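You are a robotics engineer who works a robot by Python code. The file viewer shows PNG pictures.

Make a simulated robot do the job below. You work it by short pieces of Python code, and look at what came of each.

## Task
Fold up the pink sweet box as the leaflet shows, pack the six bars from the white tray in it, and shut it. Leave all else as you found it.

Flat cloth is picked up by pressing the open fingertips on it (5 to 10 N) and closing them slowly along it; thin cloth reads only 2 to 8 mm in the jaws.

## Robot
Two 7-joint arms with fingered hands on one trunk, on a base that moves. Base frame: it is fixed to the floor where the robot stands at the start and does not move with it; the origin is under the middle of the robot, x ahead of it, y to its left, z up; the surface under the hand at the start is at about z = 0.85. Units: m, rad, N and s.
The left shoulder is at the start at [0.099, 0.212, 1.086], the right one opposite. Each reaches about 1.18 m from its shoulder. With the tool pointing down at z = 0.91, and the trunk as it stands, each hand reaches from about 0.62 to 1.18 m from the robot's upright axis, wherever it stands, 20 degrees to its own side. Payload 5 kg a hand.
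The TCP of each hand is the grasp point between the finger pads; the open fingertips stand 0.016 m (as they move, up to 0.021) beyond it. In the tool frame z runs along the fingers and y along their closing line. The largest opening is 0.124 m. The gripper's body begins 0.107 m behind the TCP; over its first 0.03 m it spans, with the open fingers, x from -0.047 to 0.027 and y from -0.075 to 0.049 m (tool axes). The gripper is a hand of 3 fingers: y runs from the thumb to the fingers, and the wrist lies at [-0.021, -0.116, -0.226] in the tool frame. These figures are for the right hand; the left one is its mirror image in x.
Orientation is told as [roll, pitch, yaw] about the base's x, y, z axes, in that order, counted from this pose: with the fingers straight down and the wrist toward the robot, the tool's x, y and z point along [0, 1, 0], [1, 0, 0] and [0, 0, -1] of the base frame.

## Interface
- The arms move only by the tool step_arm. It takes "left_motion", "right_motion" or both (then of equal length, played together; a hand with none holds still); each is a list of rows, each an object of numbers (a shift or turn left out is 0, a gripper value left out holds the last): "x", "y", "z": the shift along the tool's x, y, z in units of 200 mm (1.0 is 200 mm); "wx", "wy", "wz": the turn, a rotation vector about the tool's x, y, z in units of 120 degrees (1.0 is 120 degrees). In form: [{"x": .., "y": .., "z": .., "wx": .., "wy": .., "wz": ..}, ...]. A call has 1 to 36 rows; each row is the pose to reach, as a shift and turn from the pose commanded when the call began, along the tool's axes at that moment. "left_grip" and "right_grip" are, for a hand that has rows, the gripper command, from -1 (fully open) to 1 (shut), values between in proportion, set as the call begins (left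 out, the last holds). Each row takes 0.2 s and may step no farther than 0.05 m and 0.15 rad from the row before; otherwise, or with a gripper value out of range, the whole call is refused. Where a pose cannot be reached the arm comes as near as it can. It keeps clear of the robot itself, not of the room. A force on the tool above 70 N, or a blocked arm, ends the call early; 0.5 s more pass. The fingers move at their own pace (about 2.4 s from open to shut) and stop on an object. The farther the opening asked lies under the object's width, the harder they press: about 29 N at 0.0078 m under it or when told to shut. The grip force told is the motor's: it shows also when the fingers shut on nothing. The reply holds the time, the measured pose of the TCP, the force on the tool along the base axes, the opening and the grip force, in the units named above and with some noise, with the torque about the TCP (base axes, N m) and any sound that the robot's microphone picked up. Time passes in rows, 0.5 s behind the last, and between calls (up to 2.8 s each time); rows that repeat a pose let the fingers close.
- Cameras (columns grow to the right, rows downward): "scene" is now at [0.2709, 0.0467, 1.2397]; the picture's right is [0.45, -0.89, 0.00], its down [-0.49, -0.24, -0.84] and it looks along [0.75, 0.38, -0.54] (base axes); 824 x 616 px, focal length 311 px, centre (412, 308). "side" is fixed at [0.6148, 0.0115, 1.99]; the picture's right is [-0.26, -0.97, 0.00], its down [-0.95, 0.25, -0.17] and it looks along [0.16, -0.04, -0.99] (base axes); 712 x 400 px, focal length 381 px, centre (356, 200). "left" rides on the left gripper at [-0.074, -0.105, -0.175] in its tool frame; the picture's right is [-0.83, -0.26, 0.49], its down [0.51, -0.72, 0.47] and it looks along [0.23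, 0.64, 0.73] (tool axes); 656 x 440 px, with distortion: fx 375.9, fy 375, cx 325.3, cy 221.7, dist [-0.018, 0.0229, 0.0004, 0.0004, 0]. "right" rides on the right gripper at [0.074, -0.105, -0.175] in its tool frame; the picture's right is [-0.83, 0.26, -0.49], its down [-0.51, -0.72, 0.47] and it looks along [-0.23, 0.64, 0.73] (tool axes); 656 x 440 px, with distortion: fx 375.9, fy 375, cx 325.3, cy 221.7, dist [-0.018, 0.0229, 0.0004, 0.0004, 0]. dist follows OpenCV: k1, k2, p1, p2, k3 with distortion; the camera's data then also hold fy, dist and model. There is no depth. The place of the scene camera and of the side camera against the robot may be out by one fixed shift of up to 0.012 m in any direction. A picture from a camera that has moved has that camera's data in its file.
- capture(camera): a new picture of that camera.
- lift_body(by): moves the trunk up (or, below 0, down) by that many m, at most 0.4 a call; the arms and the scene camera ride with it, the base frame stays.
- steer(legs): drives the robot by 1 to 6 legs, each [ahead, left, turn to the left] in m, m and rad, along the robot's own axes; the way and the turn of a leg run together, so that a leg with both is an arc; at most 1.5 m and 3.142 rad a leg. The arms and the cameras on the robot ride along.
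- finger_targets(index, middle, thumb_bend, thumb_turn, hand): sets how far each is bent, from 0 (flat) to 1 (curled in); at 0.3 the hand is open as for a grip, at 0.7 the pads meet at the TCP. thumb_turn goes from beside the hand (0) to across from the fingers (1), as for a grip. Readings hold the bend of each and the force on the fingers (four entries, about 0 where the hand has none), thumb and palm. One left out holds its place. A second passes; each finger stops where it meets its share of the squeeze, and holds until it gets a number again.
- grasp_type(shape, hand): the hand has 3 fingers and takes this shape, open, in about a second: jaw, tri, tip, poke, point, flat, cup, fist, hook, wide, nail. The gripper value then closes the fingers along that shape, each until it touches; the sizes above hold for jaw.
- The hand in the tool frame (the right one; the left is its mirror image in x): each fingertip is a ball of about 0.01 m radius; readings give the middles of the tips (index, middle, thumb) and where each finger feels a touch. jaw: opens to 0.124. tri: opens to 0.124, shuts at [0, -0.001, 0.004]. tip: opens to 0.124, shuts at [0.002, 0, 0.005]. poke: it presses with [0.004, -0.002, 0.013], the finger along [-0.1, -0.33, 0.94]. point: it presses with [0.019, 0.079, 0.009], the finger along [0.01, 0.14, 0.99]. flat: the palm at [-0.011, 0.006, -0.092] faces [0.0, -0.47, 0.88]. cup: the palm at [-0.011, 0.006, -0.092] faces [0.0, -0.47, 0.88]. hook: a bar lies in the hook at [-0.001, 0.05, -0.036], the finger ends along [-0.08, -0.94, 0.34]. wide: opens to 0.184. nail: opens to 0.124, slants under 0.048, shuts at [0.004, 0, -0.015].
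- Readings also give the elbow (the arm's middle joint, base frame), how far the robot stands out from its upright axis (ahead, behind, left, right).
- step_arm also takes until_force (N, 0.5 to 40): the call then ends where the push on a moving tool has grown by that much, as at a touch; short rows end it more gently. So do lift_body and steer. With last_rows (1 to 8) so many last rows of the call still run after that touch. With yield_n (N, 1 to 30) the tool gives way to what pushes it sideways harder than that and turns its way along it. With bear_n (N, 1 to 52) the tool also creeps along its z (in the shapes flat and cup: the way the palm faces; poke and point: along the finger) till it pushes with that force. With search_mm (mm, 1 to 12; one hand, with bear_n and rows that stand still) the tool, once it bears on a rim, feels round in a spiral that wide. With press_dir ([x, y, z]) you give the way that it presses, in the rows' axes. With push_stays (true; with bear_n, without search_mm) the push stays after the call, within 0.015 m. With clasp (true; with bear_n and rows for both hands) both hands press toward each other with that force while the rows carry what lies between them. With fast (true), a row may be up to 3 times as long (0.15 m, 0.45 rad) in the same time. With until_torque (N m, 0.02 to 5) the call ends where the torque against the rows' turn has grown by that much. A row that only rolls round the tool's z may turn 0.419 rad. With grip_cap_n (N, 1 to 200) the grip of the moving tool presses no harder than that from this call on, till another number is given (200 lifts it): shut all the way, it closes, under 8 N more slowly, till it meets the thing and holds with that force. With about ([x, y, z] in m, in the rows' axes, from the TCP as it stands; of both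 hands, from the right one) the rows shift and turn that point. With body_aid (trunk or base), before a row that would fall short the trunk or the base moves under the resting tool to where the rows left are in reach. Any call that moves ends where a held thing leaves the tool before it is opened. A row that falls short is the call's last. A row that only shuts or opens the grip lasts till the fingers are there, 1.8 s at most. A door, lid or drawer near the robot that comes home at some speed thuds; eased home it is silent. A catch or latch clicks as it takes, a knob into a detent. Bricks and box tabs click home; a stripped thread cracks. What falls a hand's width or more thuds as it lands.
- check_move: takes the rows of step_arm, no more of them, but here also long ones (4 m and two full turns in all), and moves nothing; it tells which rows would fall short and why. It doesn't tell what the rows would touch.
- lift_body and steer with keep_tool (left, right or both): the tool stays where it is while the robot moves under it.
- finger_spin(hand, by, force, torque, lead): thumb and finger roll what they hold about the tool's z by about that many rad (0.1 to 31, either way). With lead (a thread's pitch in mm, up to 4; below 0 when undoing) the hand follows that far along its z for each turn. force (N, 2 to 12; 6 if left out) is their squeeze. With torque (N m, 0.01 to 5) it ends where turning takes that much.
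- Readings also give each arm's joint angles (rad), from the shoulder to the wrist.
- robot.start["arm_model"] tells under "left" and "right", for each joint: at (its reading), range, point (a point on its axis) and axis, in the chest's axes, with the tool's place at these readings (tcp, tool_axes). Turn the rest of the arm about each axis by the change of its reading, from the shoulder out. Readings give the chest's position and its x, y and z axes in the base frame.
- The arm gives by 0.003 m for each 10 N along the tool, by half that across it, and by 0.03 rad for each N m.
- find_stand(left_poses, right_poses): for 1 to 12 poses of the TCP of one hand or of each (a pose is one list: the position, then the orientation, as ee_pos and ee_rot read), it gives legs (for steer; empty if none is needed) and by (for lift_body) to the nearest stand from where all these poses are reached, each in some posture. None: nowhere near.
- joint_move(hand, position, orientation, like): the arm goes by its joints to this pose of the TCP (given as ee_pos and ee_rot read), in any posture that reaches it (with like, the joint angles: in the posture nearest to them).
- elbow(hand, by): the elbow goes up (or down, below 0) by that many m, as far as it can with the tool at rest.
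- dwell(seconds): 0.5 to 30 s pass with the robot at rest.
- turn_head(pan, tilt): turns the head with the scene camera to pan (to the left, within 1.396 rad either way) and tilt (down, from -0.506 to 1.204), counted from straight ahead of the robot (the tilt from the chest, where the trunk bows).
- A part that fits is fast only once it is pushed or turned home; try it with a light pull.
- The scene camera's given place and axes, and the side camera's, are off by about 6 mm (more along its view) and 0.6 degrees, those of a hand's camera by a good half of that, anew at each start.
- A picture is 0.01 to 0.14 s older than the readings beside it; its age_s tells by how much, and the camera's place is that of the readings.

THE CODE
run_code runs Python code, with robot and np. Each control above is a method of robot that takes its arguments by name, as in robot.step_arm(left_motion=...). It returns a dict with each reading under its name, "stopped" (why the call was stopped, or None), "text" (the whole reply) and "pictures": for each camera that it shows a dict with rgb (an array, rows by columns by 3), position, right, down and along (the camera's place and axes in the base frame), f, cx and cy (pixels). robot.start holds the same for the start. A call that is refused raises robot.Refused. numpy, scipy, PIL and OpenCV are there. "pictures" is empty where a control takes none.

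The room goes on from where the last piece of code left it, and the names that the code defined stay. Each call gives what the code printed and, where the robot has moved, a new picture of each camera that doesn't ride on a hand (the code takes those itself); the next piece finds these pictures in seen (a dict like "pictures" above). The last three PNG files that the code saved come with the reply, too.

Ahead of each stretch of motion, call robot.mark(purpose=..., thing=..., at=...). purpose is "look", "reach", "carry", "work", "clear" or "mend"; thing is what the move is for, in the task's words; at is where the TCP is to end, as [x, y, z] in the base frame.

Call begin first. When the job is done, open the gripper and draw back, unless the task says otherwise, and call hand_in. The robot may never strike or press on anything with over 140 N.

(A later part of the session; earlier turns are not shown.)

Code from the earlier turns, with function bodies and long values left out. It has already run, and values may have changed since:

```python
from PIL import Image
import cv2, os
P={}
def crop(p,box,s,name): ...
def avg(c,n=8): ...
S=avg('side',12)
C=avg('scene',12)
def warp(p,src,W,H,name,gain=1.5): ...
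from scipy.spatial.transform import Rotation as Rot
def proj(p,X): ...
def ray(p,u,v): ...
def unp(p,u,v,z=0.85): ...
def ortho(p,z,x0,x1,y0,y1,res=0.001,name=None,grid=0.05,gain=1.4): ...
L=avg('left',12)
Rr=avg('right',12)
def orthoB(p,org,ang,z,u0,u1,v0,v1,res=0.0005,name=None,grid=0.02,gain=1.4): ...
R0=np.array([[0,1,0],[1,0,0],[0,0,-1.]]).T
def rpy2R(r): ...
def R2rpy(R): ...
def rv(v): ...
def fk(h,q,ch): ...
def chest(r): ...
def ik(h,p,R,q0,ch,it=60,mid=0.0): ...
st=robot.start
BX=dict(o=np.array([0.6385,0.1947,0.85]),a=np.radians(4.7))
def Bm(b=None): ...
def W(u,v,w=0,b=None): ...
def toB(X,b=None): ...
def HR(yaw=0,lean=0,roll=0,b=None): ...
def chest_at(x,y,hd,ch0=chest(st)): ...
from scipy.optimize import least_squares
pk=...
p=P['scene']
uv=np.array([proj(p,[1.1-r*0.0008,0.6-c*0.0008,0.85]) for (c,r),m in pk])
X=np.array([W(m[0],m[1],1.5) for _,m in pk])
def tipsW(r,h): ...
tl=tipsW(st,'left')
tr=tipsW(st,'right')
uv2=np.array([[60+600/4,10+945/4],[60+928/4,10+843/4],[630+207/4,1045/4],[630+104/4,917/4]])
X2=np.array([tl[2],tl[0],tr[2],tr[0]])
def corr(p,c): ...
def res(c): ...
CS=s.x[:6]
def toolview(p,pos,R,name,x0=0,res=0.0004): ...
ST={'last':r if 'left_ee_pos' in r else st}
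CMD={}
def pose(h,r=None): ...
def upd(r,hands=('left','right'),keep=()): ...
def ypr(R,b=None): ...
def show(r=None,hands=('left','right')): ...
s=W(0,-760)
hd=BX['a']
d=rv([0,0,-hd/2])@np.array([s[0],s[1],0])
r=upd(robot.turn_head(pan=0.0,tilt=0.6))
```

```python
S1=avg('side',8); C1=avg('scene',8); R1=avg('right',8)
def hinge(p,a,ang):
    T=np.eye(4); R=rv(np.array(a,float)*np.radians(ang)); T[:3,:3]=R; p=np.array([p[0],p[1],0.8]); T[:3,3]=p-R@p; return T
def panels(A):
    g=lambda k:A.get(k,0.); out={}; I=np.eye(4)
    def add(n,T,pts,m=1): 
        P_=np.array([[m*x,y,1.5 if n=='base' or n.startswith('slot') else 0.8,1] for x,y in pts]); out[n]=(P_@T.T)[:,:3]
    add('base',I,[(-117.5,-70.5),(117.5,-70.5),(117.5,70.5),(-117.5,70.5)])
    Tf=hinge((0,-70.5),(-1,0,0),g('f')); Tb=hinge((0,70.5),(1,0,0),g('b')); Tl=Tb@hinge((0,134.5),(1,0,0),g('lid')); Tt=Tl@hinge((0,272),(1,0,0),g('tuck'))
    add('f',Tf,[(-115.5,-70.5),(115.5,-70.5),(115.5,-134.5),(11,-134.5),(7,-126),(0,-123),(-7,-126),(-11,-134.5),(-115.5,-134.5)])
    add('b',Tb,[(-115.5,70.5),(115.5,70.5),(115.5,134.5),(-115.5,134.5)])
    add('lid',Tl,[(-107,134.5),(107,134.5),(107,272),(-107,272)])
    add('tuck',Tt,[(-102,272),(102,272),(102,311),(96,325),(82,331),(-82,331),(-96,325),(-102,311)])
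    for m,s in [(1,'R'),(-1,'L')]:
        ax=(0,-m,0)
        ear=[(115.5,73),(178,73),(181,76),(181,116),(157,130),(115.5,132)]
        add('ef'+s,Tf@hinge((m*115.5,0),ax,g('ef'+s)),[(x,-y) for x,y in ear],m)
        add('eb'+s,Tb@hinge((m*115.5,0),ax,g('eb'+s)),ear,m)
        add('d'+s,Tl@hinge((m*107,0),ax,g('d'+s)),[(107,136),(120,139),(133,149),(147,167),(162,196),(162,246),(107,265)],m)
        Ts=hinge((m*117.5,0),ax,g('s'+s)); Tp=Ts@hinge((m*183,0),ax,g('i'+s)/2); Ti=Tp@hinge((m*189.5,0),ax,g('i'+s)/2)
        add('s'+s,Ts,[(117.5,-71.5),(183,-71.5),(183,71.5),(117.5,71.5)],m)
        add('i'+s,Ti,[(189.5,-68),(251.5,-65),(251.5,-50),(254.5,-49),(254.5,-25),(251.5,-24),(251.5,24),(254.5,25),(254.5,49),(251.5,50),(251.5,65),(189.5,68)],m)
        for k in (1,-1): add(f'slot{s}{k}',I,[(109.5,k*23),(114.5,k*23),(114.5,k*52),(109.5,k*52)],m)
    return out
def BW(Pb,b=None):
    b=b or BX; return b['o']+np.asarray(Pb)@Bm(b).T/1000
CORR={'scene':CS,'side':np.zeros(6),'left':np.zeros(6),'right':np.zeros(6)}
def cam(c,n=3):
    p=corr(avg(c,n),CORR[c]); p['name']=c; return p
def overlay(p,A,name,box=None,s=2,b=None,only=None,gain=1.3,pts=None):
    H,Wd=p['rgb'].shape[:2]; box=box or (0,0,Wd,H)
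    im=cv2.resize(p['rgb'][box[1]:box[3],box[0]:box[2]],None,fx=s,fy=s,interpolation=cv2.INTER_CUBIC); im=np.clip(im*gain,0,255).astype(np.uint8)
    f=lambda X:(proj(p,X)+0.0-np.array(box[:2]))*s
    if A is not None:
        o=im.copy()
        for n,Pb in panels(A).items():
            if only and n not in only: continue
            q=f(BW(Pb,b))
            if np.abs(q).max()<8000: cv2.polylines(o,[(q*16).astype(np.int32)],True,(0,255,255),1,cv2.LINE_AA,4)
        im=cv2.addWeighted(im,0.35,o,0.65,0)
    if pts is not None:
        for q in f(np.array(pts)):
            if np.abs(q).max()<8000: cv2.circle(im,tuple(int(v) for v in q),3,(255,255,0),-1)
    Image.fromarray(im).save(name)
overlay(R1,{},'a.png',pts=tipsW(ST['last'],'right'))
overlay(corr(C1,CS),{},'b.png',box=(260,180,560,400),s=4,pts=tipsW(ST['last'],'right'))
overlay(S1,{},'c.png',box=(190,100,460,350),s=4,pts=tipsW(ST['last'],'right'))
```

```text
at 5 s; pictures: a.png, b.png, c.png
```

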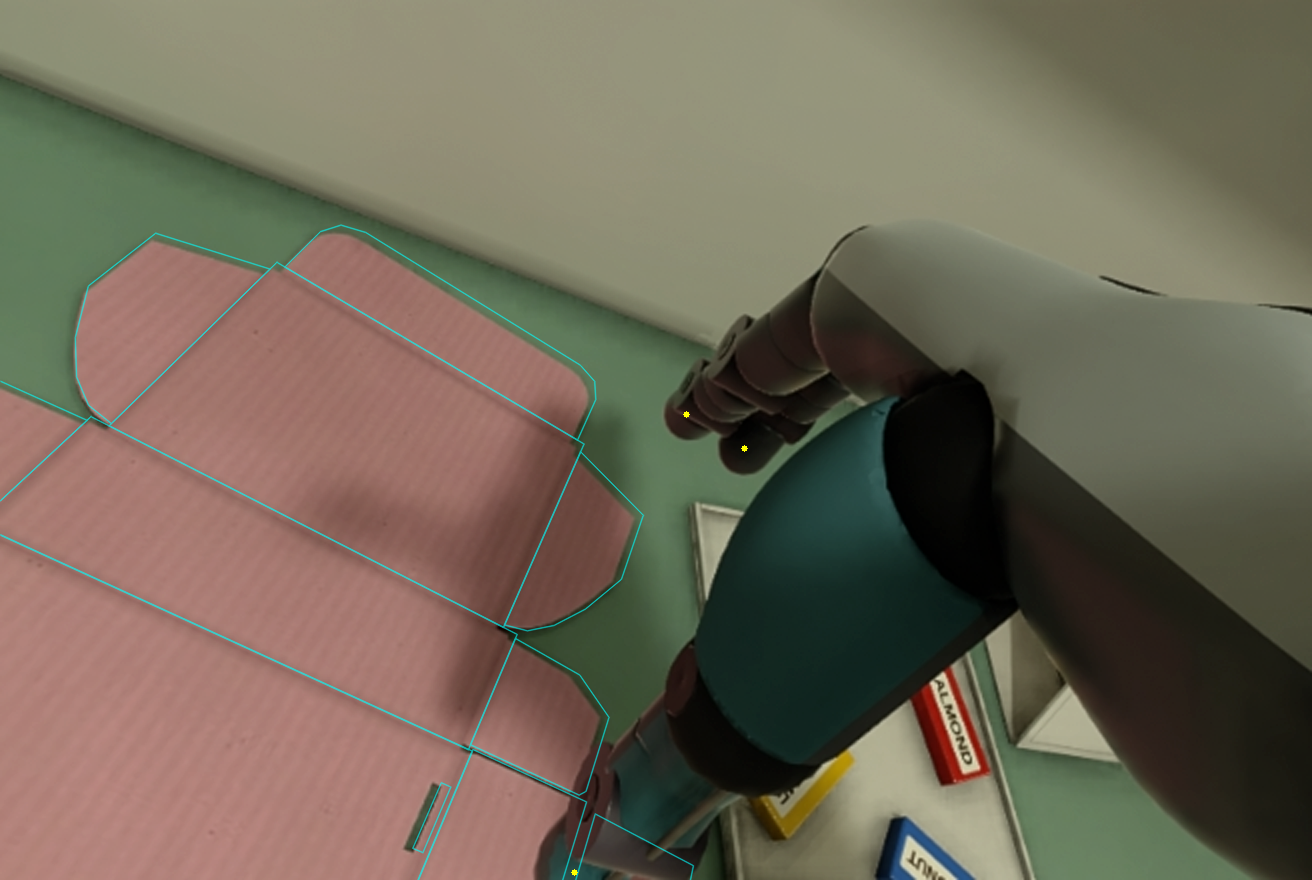

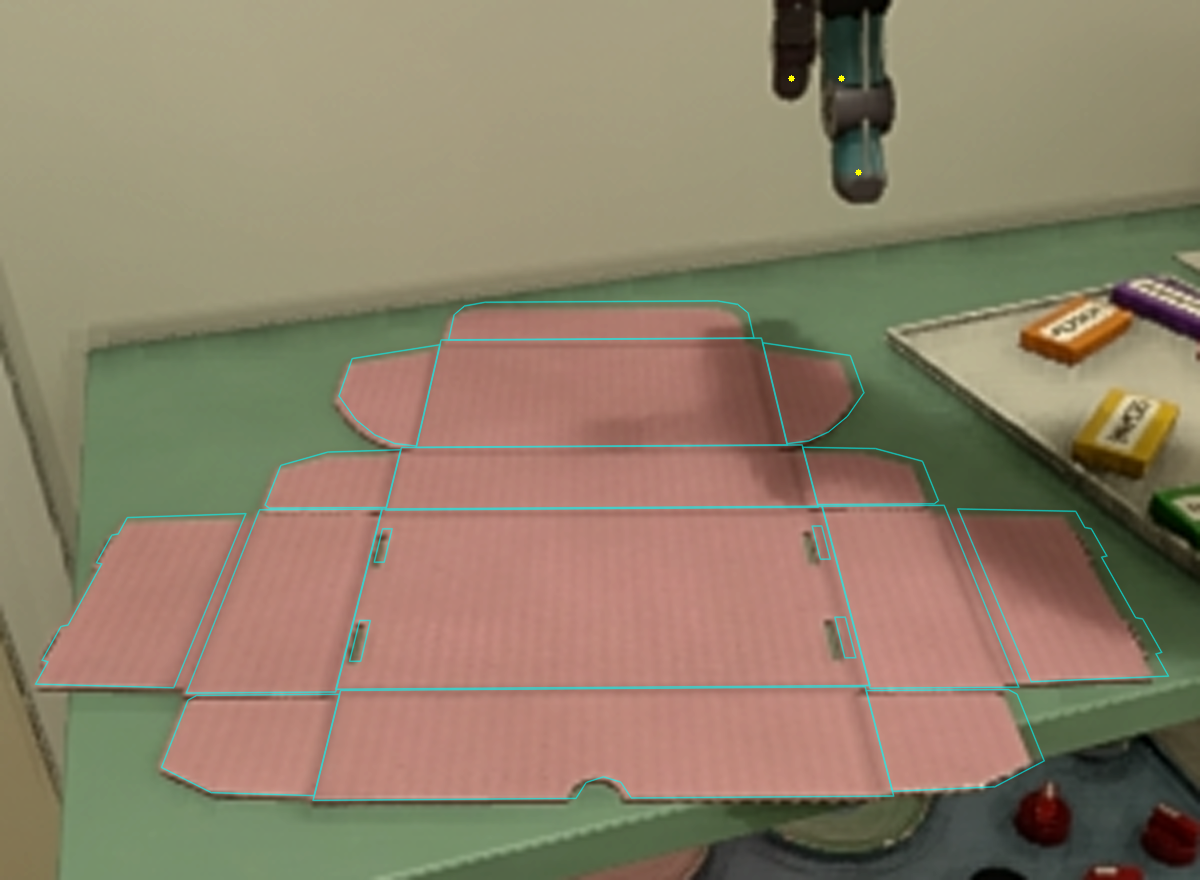

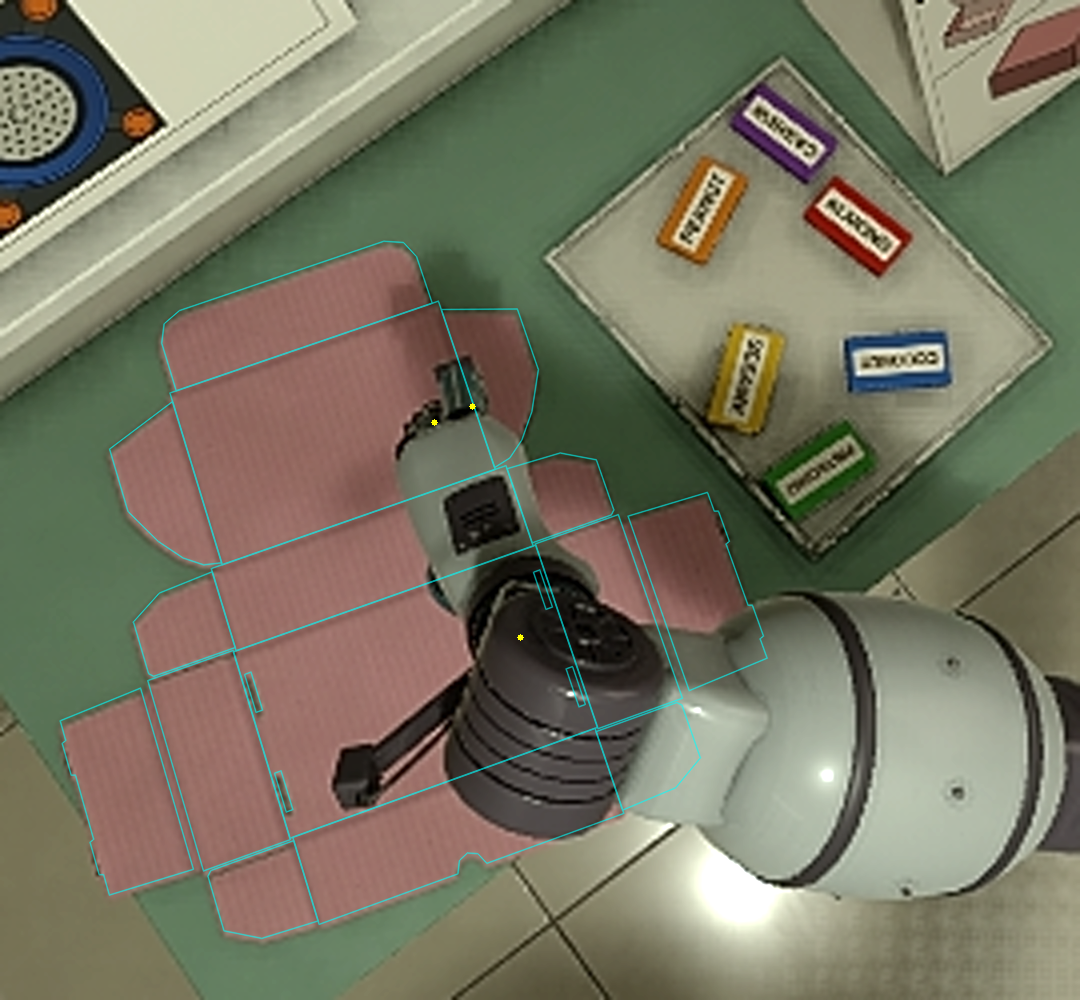

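```python
from scipy.spatial.transform import Slerp
def PZ(u,v,w,yaw=0,lean=0,roll=0,at=None,b=None):
    R=HR(yaw,lean,roll,b); p=W(u,v,w,b)
    if at is not None: p=p-R@np.array(at)
    return p,R
def ang(Ra,Rb): return np.linalg.norm(Rot.from_matrix(Ra.T@Rb).as_rotvec())
def plan(start,wps,step=0.035,astep=0.12,n=None,ease=True,blend=0):
    ps=[start]+list(wps)
    d=np.array([max(np.linalg.norm(b[0]-a[0])/step,ang(a[1],b[1])/astep,1e-6) for a,b in zip(ps[:-1],ps[1:])])
    s=np.r_[0,np.cumsum(d)]; T=s[-1]
    if n is None: n=int(np.ceil(T+(2 if ease and T>2 else 0)))
    n=max(n,1)
    w=np.ones(n)
    if ease and n>=5: w[0]=w[-1]=0.35; w[1]=w[-2]=0.75
    t=np.cumsum(w)/w.sum()*T; t=np.clip(t,0,T)
    sl=Slerp(s,Rot.from_matrix([p[1] for p in ps])); X=np.array([p[0] for p in ps])
    Pp=np.array([np.interp(t,s,X[:,k]) for k in range(3)]).T; Rs=sl(t).as_matrix()
    for _ in range(blend):
        Q=np.vstack([start[0],Pp]); Pp[:-1]=0.25*Q[:-2]+0.5*Q[1:-1]+0.25*Q[2:]
    return list(zip(Pp,Rs))
def rows(h,poses):
    p0,Rc=CMD[h]; out=[]
    for p,R in poses:
        d=Rc.T@(p-p0)/0.2; w=Rot.from_matrix(Rc.T@R).as_rotvec()/np.radians(120)
        out.append(dict(zip(['x','y','z','wx','wy','wz'],map(float,np.r_[d,w]))))
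    return out
def sync(L,R,lk={},rk={}):
    a=plan(CMD['left'],L,**lk); b=plan(CMD['right'],R,**rk); n=max(len(a),len(b))
    return plan(CMD['left'],L,**{**lk,'n':n}),plan(CMD['right'],R,**{**rk,'n':n})
def go(left=None,right=None,quiet=False,**kw):
    mv={h:m for h,m in (('left',left),('right',right)) if m}
    n=max(len(m) for m in mv.values())
    for h in mv: mv[h]=list(mv[h])+[mv[h][-1]]*(n-len(mv[h]))
    r=robot.step_arm(**{h+'_motion':rows(h,m) for h,m in mv.items()},**kw); ST['last']=r
    for h,m in mv.items():
        p,R=pose(h,r)
        soft=any(k in kw for k in ('bear_n','yield_n'))
        CMD[h]=m[-1] if (not r['stopped'] and not soft and np.linalg.norm(p-m[-1][0])<0.006 and ang(R,m[-1][1])<0.06) else (p,R)
    if not quiet: show(r,hands=list(mv))
    return r
def chk(left=None,right=None):
    mv={h:m for h,m in (('left',left),('right',right)) if m}
    n=max(len(m) for m in mv.values())
    for h in mv: mv[h]=list(mv[h])+[mv[h][-1]]*(n-len(mv[h]))
    r=robot.check_move(**{h+'_motion':rows(h,m) for h,m in mv.items()}); print(n,'rows:',r['text'])
def mark(purpose,thing,pz): robot.mark(purpose=purpose,thing=thing,at=[float(x) for x in (pz[0] if isinstance(pz,tuple) else pz)])
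ch=chest(ST['last']); qf=np.array([1.5,1.0,-0.5,2.1,0.8,-1.5,1.0])
for pp in [(105,-150,90,0,40,0),(105,-150,90,20,40,0),(105,-130,10,20,40,0),(105,-130,10,0,40,0),(105,-130,10,30,40,0),(105,-30,70,20,40,0)]:
    q,e,pts=ik('right',*PZ(*pp),qf,ch); print(pp,round(e,4),q.round(2),toB(pts[3]).round(),toB(pts[5]).round())
chk(left=plan(CMD['left'],[PZ(-120,-20,120,-70,20),PZ(-50,-5,30,-90,30)]))
```

```text
(105, -150, 90, 0, 40, 0) 0.1083 [ 1.4   0.79 -0.92  2.48 -0.08 -1.73  1.12] [ 531. -397.   -8.] [ 131. -310.  162.]
(105, -150, 90, 20, 40, 0) 0.1087 [ 1.19  0.99 -0.63  2.48  0.23 -1.18  0.98] [ 599. -488.   11.] [ 229. -300.  166.]
(105, -130, 10, 20, 40, 0) 0.0411 [ 1.03  0.95 -0.69  2.48  0.03 -1.03  0.99] [ 589. -521.  -27.] [ 213. -321.   95.]
(105, -130, 10, 0, 40, 0) 0.05 [ 1.21  0.79 -0.95  2.48 -0.27 -1.55  1.14] [ 532. -448.  -52.] [ 129. -334.   90.]
(105, -130, 10, 30, 40, 0) 0.0074 [ 0.98  1.02 -0.6   2.48  0.24 -0.78  0.85] [ 608. -540.   -7.] [ 242. -318.  106.]
(105, -30, 70, 20, 40, 0) 0.0 [ 1.28  0.86 -0.68  2.35  0.27 -1.03  0.86] [ 560. -439.   -9.] [ 205. -242.  168.]
17 rows: every row is in reach
left fingertips at the last pose, as now bent (base frame): [[0.626, 0.18, 0.911], [0.651, 0.181, 0.911], [0.625, 0.305, 0.842]]
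at 5 s; pictures: scene, side
```

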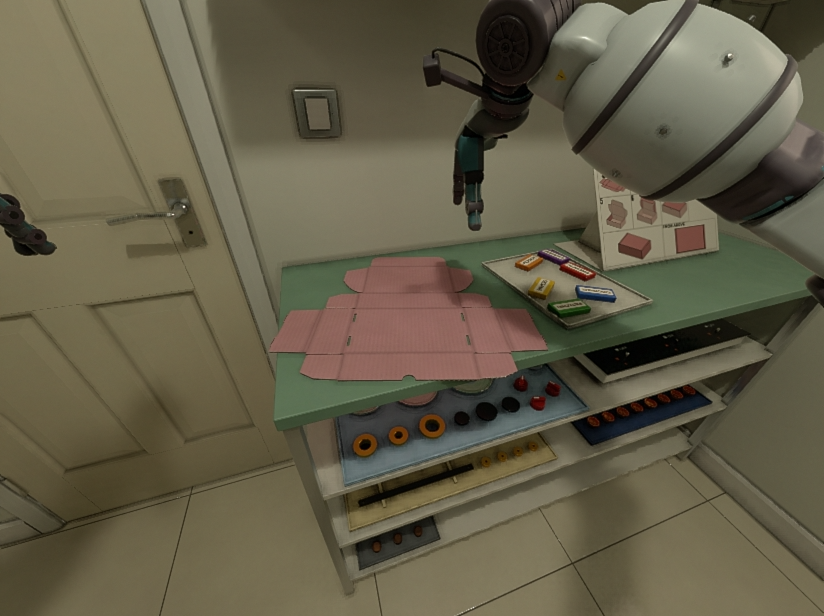

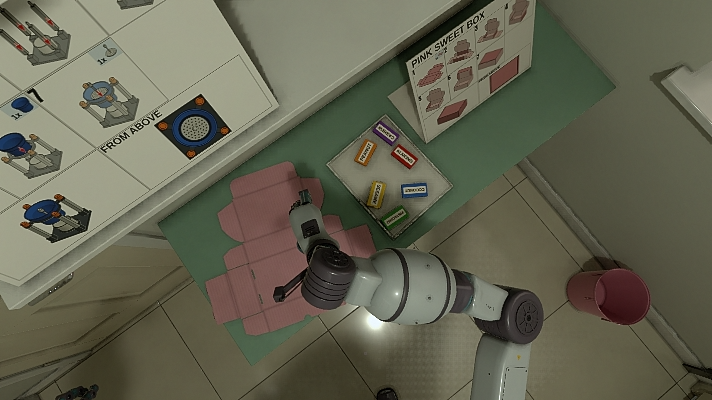

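```python
for pp in [(130,-130,90,45,30,0),(130,-150,10,45,40,0),(100,-110,10,45,40,0),(90,-30,70,45,40,0),(140,230,10,-10,-15,0),(140,60,170,0,0,30),(250,0,10,90,15,0),(110,0,30,90,0,0)]:
    q,e,pts=ik('right',*PZ(*pp),qf,ch); print(pp,round(e,4),q.round(2),toB(pts[3]).round(),toB(pts[5]).round())
# wrist flip on the way: where would the tool pass?
q0=np.array(ST['last']['right_joint angles']); q1,e,_=ik('right',*PZ(130,-130,90,45,30),qf,ch)
for t in np.linspace(0,1,11):
    x,R,pts,_=fk('right',q0+(q1-q0)*t,ch); print(round(t,1),toB(x).round(),toB(pts[5]).round())
```

```text
(130, -130, 90, 45, 30, 0) 0.0 [ 1.25  1.12 -0.51  2.4   1.1  -0.81  0.33] [ 635. -504.   71.] [ 296. -266.  227.]
(130, -150, 10, 45, 40, 0) 0.0001 [ 0.94  1.22 -0.55  2.42  0.69 -0.39  0.51] [ 655. -576.   73.] [ 310. -300.  108.]
(100, -110, 10, 45, 40, 0) 0.0 [ 1.09  1.09 -0.65  2.34  0.73 -0.48  0.44] [ 626. -527.   32.] [ 280. -260.  108.]
(90, -30, 70, 45, 40, 0) 0.0001 [ 1.33  0.96 -0.68  2.19  0.96 -0.59  0.28] [ 592. -452.   29.] [ 270. -180.  168.]
(140, 230, 10, -10, -15, 0) 0.0 [ 1.92  0.31 -0.87  1.03  0.76 -1.61  0.64] [ 334. -209.  128.] [152. 174. 258.]
(140, 60, 170, 0, 0, 30) 0.0001 [ 1.67  0.66 -0.53  1.83  1.08 -1.51  0.94] [ 493. -310.   67.] [271. -56. 355.]
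(250, 0, 10, 90, 15, 0) 0.0 [ 1.53  0.82 -0.58  1.53  1.89 -1.53 -1.03] [ 547. -375.   45.] [420.  21. 198.]
(110, 0, 30, 90, 0, 0) 0.0 [ 1.72  0.63 -0.79  1.64  1.63 -1.56 -0.71] [ 476. -295.   71.] [226.  21. 256.]
0.0 [104.  72. 208.] [125. -44. 433.]
0.1 [ 21.  17. 195.] [151. -55. 403.]
0.2 [-35. -46. 231.] [175. -69. 374.]
0.3 [-52. -90. 298.] [198. -86. 347.]
0.4 [ -31. -101.  367.] [ 219. -106.  322.]
0.5 [ 14. -79. 408.] [ 239. -129.  300.]
0.6 [ 64. -41. 405.] [ 255. -154.  280.]
0.7 [104.  -9. 354.] [ 270. -180.  263.]
0.8 [126.  -7. 270.] [ 281. -208.  249.]
0.9 [132. -47. 174.] [ 290. -236.  237.]
1.0 [ 130. -130.   90.] [ 296. -266.  227.]
at 5 s; pictures: none, as the robot has not moved
```

```python
tg=PZ(130,-130,90,45,30)
mark('reach','front wall of the pink sweet box',tg)
try:
    r=upd(robot.joint_move(hand='right',position=tg[0].tolist(),orientation=R2rpy(tg[1]).tolist(),like=q1.tolist())); show()
    r=upd(robot.grasp_type(shape='nail',hand='right')); show(hands=['right']); print(r['right_fingertips'],r['right_bend'])
    overlay(cam('right'),{},'a.png',pts=tipsW(ST['last'],'right'))
except robot.Refused as e: print('refused',e)
```

```text
t 10.9 stopped: None
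left B [-475.  -175.1  217.3] ylr [-0.1  0.1  0. ] F(B) [-0.3 -0.3 -0.2] open 0.1236 grip 0.1 jaw q [ 0.85  1.49  0.34  2.13  1.46 -1.53  0.53]
    tipsB [[-466.1, -103.9, 213.4], [-491.2, -104.0, 212.8], [-475.1, -247.2, 215.5]] ff [0.1, 0.1, 0.1, 0.1, 0.0, 0.0]
right B [ 129.2 -130.    90. ] ylr [44.9 30.   0.1] F(B) [-0.3 -0.6 -0.6] open 0.1234 grip 0.1 jaw q [ 1.42  1.22 -0.72  2.4   1.08 -0.7   0.42]
    tipsB [[78.1, -91.6, 121.9], [94.4, -72.2, 122.0], [172.0, -174.2, 52.3]] ff [0.0, 0.0, 0.1, 0.1, 0.0, 0.0]
t 11.8 stopped: None
right B [ 129.2 -129.9   90.3] ylr [44.9 30.1 -0.1] F(B) [-0.5  0.1  0.7] open 0.1167 grip 0.0 nail q [ 1.42  1.21 -0.72  2.4   1.08 -0.7   0.42]
    tipsB [[83.9, -86.2, 122.5], [161.1, -142.5, 136.1], [172.0, -174.0, 52.4]] ff [0.0, 0.0, 0.1, 0.0, 0.0, 0.0]
[[0.0012, 0.0706, 0.0037], [-0.0138, -0.0042, -0.0554], [0.0008, -0.0721, 0.002]] [0.31, 0.92, 0.3, 0.97]
at 12 s; pictures: scene, side, a.png
```

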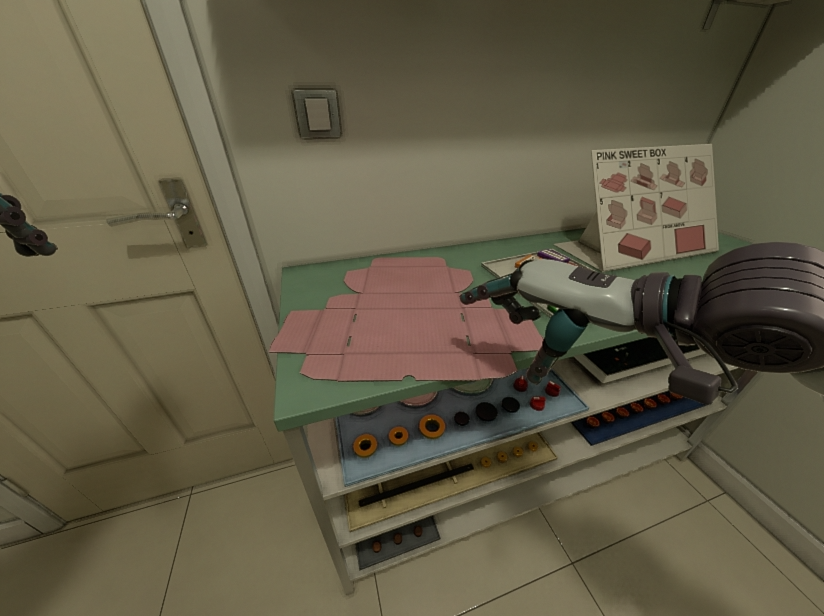

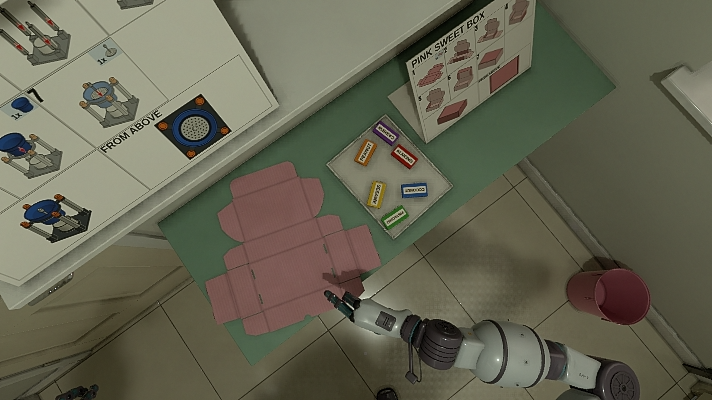

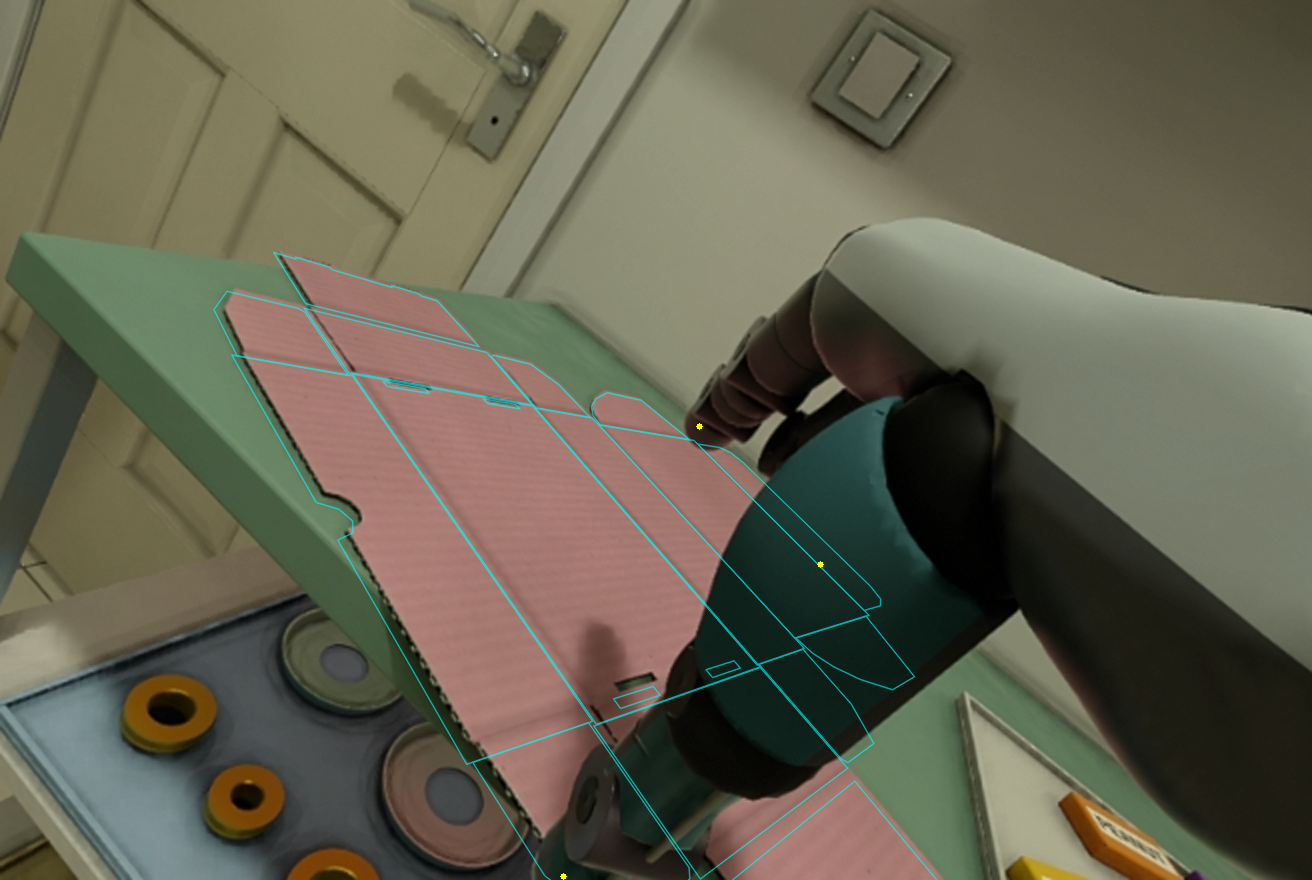

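```python
R2=avg('right',8); S2=avg('side',8); C2=avg('scene',8); rR2=ST['last']
tg=PZ(-50,-5,40,-90,30)
mark('reach','base of the pink sweet box',PZ(-50,-5,12,-90,30))
go(left=plan(CMD['left'],[PZ(-130,-25,120,-72,22),tg],blend=3),left_grip=1.0)
L2=avg('left',8); print(ST['last']['left_fingertips'])
overlay(L2,{},'a.png',pts=tipsW(ST['last'],'left'))
```

```text
t 21.8 stopped: None
left B [-49.4  -4.   40.6] ylr [-89.8  30.   -0.2] F(B) [-0.4  0.3  0.1] open 0.0086 grip 0.1 jaw q [-0.88  2.3   1.37  1.64  2.76 -0.78 -1.4 ]
    tipsB [[-38.0, -11.9, 40.1], [-36.6, 11.3, 41.9], [-65.0, -3.2, 27.3]] ff [0.0, 0.1, 0.0, 0.0, 0.1, 0.0]
  > left joints allow a turn about the tool's z of: [1.222, -1.222]
[[-0.008, 0.0096, 0.0061], [0.0152, 0.0118, 0.0053], [0.0008, -0.0202, 0.0037]]
at 23 s; pictures: scene, side, a.png
```

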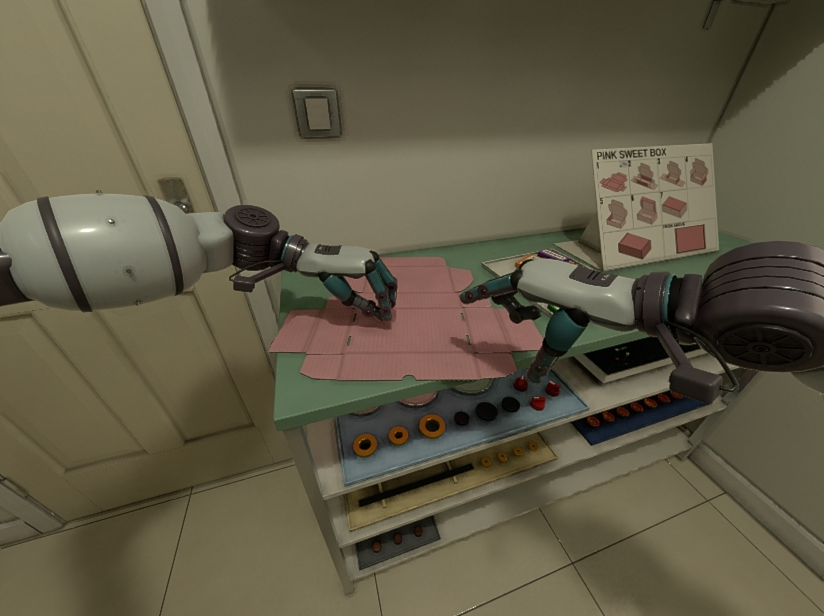

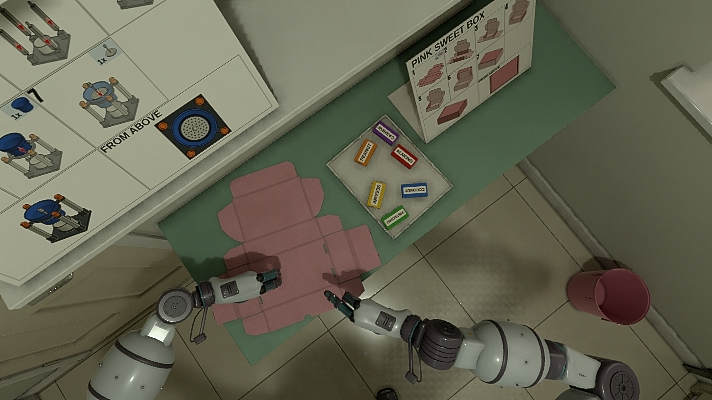

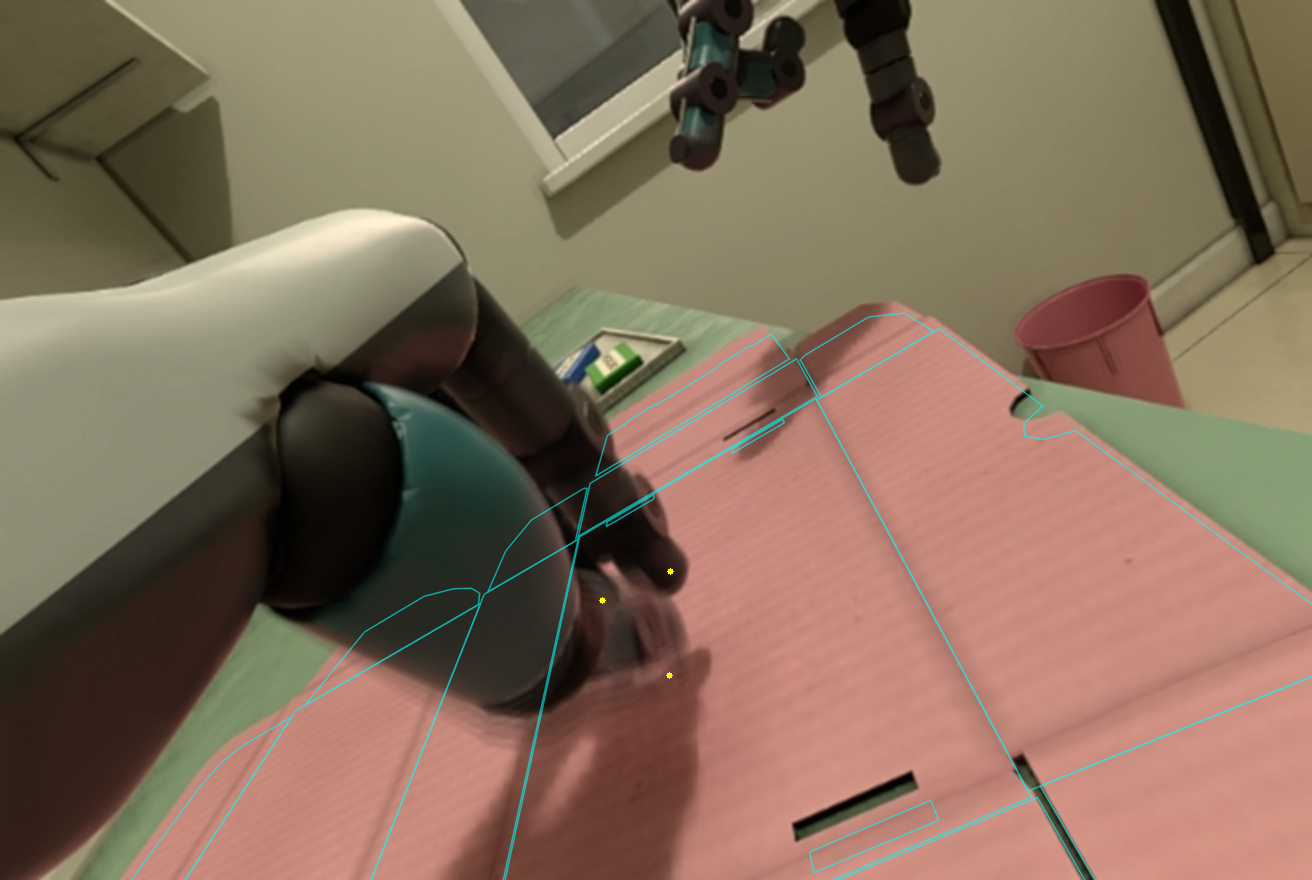

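```python
L3=avg('left',6)
mark('work','base of the pink sweet box',PZ(-50,-5,12,-90,30))
r=go(left=plan(CMD['left'],[PZ(-50,-5,4,-90,30)],step=0.004,ease=False),until_force=3); print(r['left_fingertips'],r['left_bend'])
def down(h): return [float(x) for x in CMD[h][1].T@np.array([0,0,-1.])]
r=go(left=[CMD['left']]*4,bear_n=15,press_dir=down('left'),push_stays=True); print(r['left_fingertips'],r['left_bend'])
L4=avg('left',6)
overlay(L4,{},'a.png',pts=tipsW(ST['last'],'left'))
```

```text
t 27.7 stopped: stopped in row 7 (left hand): the force on the tool changed by as much as was asked; the commanded pose now lies on the row's line, as far along as the tool got
left B [-49.5  -4.   20. ] ylr [-89.8  30.   -0.2] F(B) [0.5 0.5 0.2] open 0.0001 grip 28.7 jaw q [-0.91  2.3   1.37  1.63  2.76 -0.78 -1.42]
    tipsB [[-42.7, -11.8, 18.1], [-45.9, 10.4, 18.6], [-53.0, -3.2, 15.8]] ff [0.0, 0.1, 0.1, 0.0, 0.0, 0.0]
  > left joints allow a turn about the tool's z of: [1.222, -1.222]
  > stopped in row 7 (left hand): the force on the tool changed by as much as was asked; the commanded pose now lies on the row's line, as far along as the tool got
[[-0.0079, 0.0049, 0.0051], [0.0144, 0.0024, 0.003], [0.0008, -0.0051, 0.0019]] [0.71, 0.72, 0.73, 1.0]
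t 28.8 stopped: None
left B [-49.4  -4.6  18. ] ylr [-89.9  30.1   0.1] F(B) [-1.3  0.7 13.7] open 0.0001 grip 29.5 jaw q [-0.92  2.3   1.37  1.63  2.76 -0.78 -1.42]
    tipsB [[-40.9, -12.9, 16.6], [-45.7, 11.0, 17.1], [-52.4, -3.3, 15.4]] ff [0.2, 0.1, 0.0, 0.0, 0.1, 0.1]
  > left joints allow a turn about the tool's z of: [1.222, -1.222]
[[-0.0084, 0.0067, 0.0055], [0.0156, 0.0028, 0.0027], [0.0013, -0.0039, 0.0008]] [0.7, 0.72, 0.73, 1.0]
at 30 s; pictures: scene, side, a.png
```

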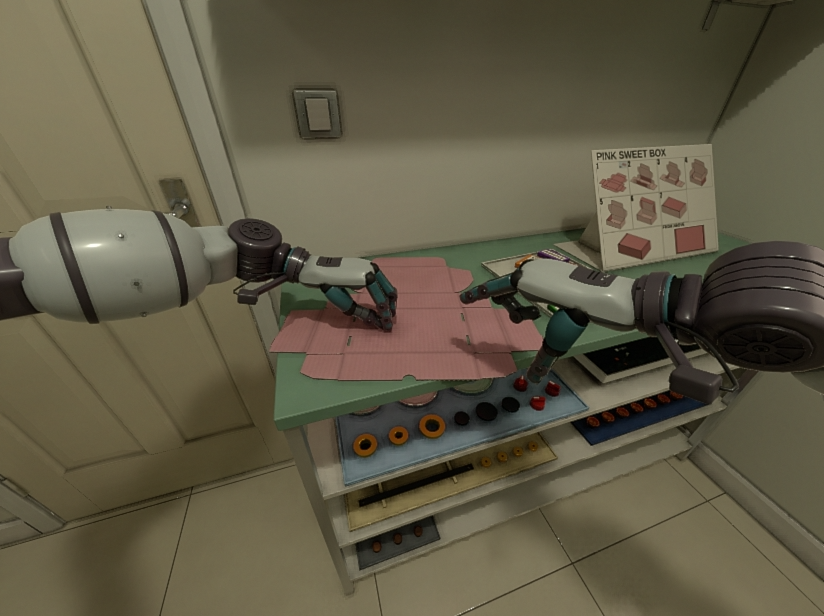

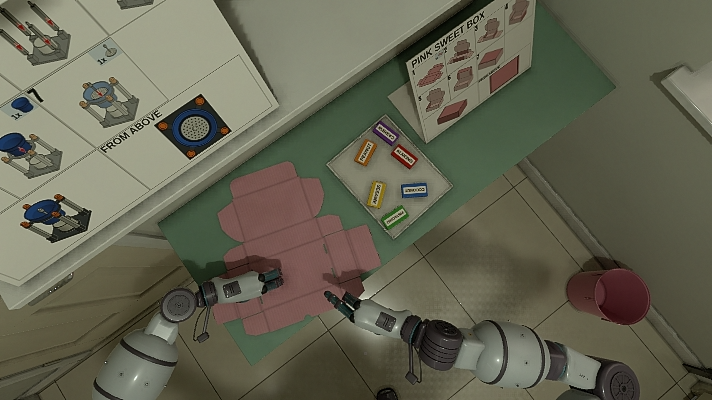

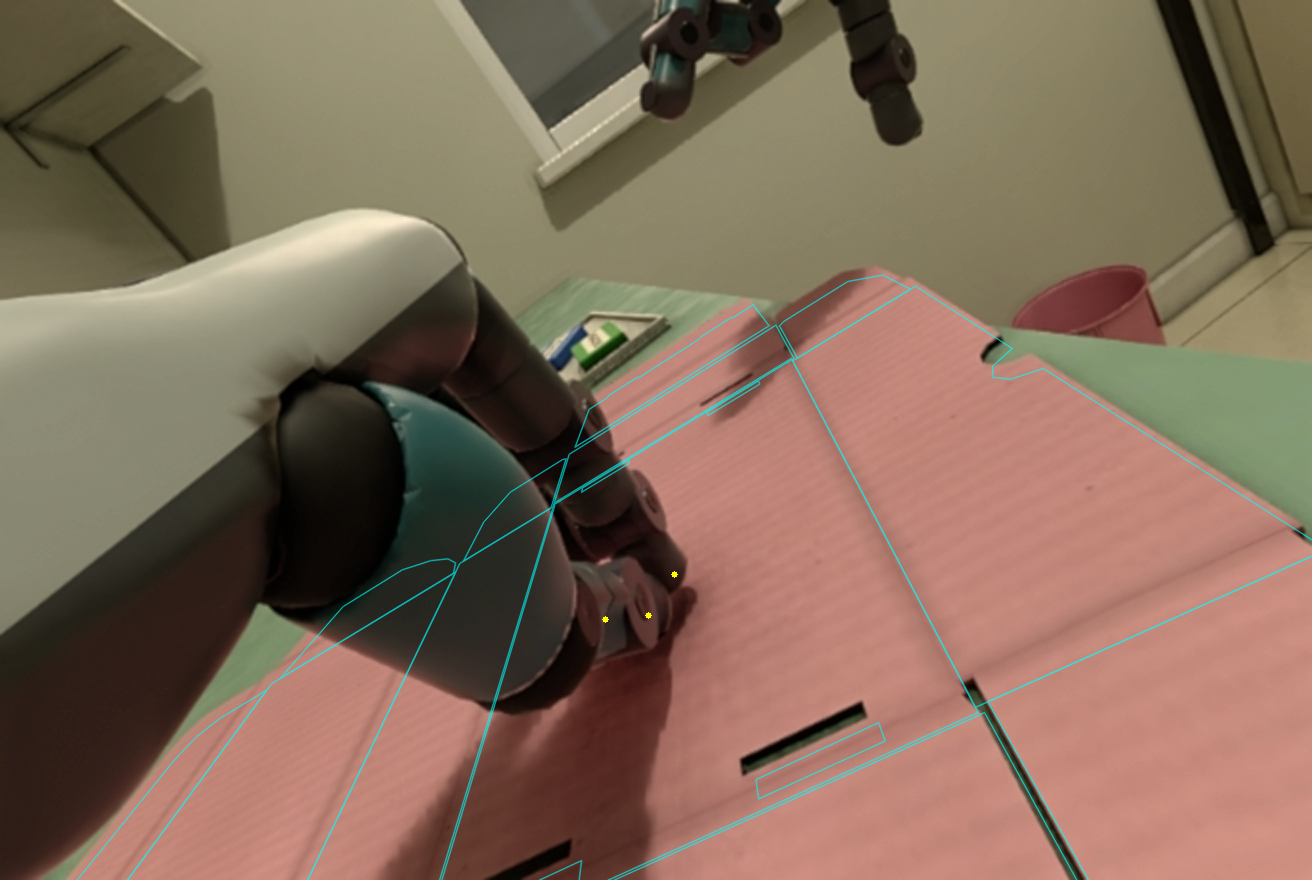

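```python
from scipy.ndimage import map_coordinates, gaussian_filter
half=[(11,-134.5),(115.5,-134.5),(115.5,-132),(157,-130),(181,-116),(181,-76),None,(189.5,-68),(251.5,-65),(251.5,-52),None,(251.5,-22),(251.5,22),None,(251.5,52),(251.5,65),(189.5,68),None,(181,76),(181,116),(157,130),(115.5,132),None,(162,196),(162,246),(107,265),None,(102,275),(102,311),None,(82,331),(0,331),None,(109.5,23),(109.5,52),(114.5,52),(114.5,23),(109.5,23),None,(109.5,-52),(109.5,-23),(114.5,-23),(114.5,-52),(109.5,-52)]
SP=[];SN=[];SI=[]
for m in (1,-1):
    for i,(a,b) in enumerate(zip(half[:-1],half[1:])):
        if a is None or b is None: continue
        a=np.array(a,float);b=np.array(b,float);l=np.linalg.norm(b-a)
        if l<4: continue
        t=(b-a)/l; nrm=np.array([t[1],-t[0]])
        for s_ in (np.linspace(2.5,l-2.5,max(1,int(l/5))) if l>6 else [l/2]):
            q=a+t*s_; SP.append([m*q[0],q[1],1.5]); SN.append([m*nrm[0],nrm[1],0]); SI.append(i)
SP=np.array(SP);SN=np.array(SN);SI=np.array(SI)
def pinkmap(p):
    a=p['rgb'].astype(float); return (a[...,0]-a[...,1]), a
def findedges(p,X,N,rng):
    pk,a=pinkmap(p); H,Wd=pk.shape
    u=proj(p,X); un=proj(p,X+N*1e-3)-u; T=np.cross(N,[0,0,1]); ut=proj(p,X+T*1e-3)-u
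    ut/=np.linalg.norm(ut,axis=1,keepdims=True)+1e-9; n=np.c_[ut[:,1],-ut[:,0]]; n*=np.sign((n*un).sum(1))[:,None]
    ts=np.arange(-rng,rng+0.01,0.25); out=[]
    for i in range(len(X)):
        if not(rng+4<u[i,0]<Wd-rng-4 and rng+4<u[i,1]<H-rng-4): continue
        f=lambda t,im=pk: map_coordinates(im,[u[i,1]+t*n[i,1]-0.5,u[i,0]+t*n[i,0]-0.5],order=1)
        R_=a[...,0]
        g=(f(ts-1)-f(ts+1))+0.5*(f(ts-1,R_)-f(ts+1,R_)); k=g.argmax()
        if k==0 or k==len(ts)-1 or g[k]<22: continue
        tt=np.array([ts[k]-2.5]); 
        if f(tt)[0]<28 or f(tt,R_)[0]<85: continue
        w=np.clip(g-0.7*g[k],0,None)*(np.abs(ts-ts[k])<2); t=(w*ts).sum()/w.sum()
        out.append((i,u[i]+t*n[i],n[i]))
    return out
views=[('left',L),('left',L3),('left',L4),('right',Rr),('right',R1),('right',R2),('side',S),('side',S2),('scene',P['scene']),('scene',C),('scene',C1),('scene',C2)]
names=['left','right','side','scene']
x=np.zeros(5+24+6*len(views)); x[2]=0.003; x[5+18:5+24]=CS
def unpack(x):
    b=dict(o=np.array([0.6385,0.1947,0.85])+x[:3],a=np.radians(4.7)+x[3]); 
    cs={n:x[5+6*i:11+6*i] for i,n in enumerate(names)}
    return b,1+x[4],cs,[corr(corr(p,cs[n]),x[29+6*i:35+6*i]) for i,(n,p) in enumerate(views)]
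tipobs=[(4,tipsW({'right_ee_pos':[0.7198,0.0975,1.0589],'right_ee_rot':[0,0,0.081],'right_fingertips':st['right_fingertips']},'right')[1],np.array([743.5/2,449/2]))]
for rng in (14,8,4,3):
    b,sc,cs,ps=unpack(x)
    E=[findedges(p,BW(SP*[sc,sc,1],b),SN@Bm(b).T,rng if views[i][0] in('left','right') else min(rng,4)) for i,p in enumerate(ps)]
    E=[(np.array([e[0] for e in Ei]),np.array([e[1] for e in Ei]),np.array([e[2] for e in Ei])) for Ei in E]
    def res(x,parts=False):
        b,sc,cs,ps=unpack(x); X=BW(SP*[sc,sc,1],b); o=[]
        for p,(i,uv,n) in zip(ps,E): o.append(((proj(p,X[i])-uv)*n).sum(1))
        if parts: return o
        o=[np.sign(e)*np.sqrt(2*0.5**2*np.log1p((e/0.5)**2/2))/0.5*0.4 for e in o]
        for k,Xt,uv in tipobs: o.append((proj(ps[k],Xt)-uv)/1.0)
        sg=np.r_[[0.003]*3,[0.006]*3,[0.003]*3,[0.006]*3,[0.01]*3,[0.01]*3,[0.01]*3,[0.01]*3]
        o.append(x[5:29]/sg); o.append(x[29:]/np.tile([0.0005]*3+[0.001]*3,len(views))); o.append([(x[2]-0.003)/0.001])
        return np.concatenate(o)
    x=least_squares(res,x,x_scale=1e-3).x
    print(rng,(x[:5]*1000).round(2),[f'{len(e)}:{np.median(np.abs(e)):.2f}' for e in res(x,True)])
b,sc,cs,ps=unpack(x); print(b,sc,{k:(v*1000).round(1) for k,v in cs.items()})
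for k,nm in ((2,'a'),(5,'b'),(4,'c')): overlay(corr(views[k][1],cs[views[k][0]]),{},nm+'.png',b=b)
```

```text
14 [ -3.68   1.86   3.61   3.45 -19.47] ['147:0.22', '117:0.17', '117:0.17', '47:0.45', '88:0.21', '187:0.15', '314:0.11', '280:0.10', '267:0.11', '137:0.17', '286:0.11', '257:0.12']
8 [ -3.47   2.01   3.6    3.26 -19.45] ['154:0.20', '122:0.18', '119:0.19', '51:0.39', '94:0.20', '197:0.14', '323:0.12', '289:0.10', '329:0.12', '215:0.17', '325:0.10', '301:0.12']
4 [ -3.47   2.01   3.6    3.22 -19.43] ['161:0.20', '118:0.19', '119:0.18', '52:0.38', '94:0.21', '197:0.14', '323:0.11', '289:0.10', '329:0.12', '216:0.16', '325:0.10', '300:0.12']
3 [ -3.48   2.01   3.59   3.26 -19.46] ['163:0.20', '118:0.19', '120:0.18', '53:0.36', '94:0.21', '192:0.14', '323:0.11', '289:0.10', '329:0.12', '216:0.16', '325:0.10', '298:0.12']
{'o': array([0.635, 0.197, 0.854]), 'a': np.float64(0.08529472753899119)} 0.9805436094342701 {'left': array([ 4.3,  0.9, -0.5, -3.5, -2.6,  0.4]), 'right': array([-0.6,  0.9, -5.1,  5.4,  0.3, -0.4]), 'side': array([-1.8,  0.9, 16.7, -2.1, -2.3, -0.3]), 'scene': array([ 1.4, 10.6,  7.3,  4.7,  4.5,  4. ])}
at 30 s; pictures: a.png, b.png, c.png
```

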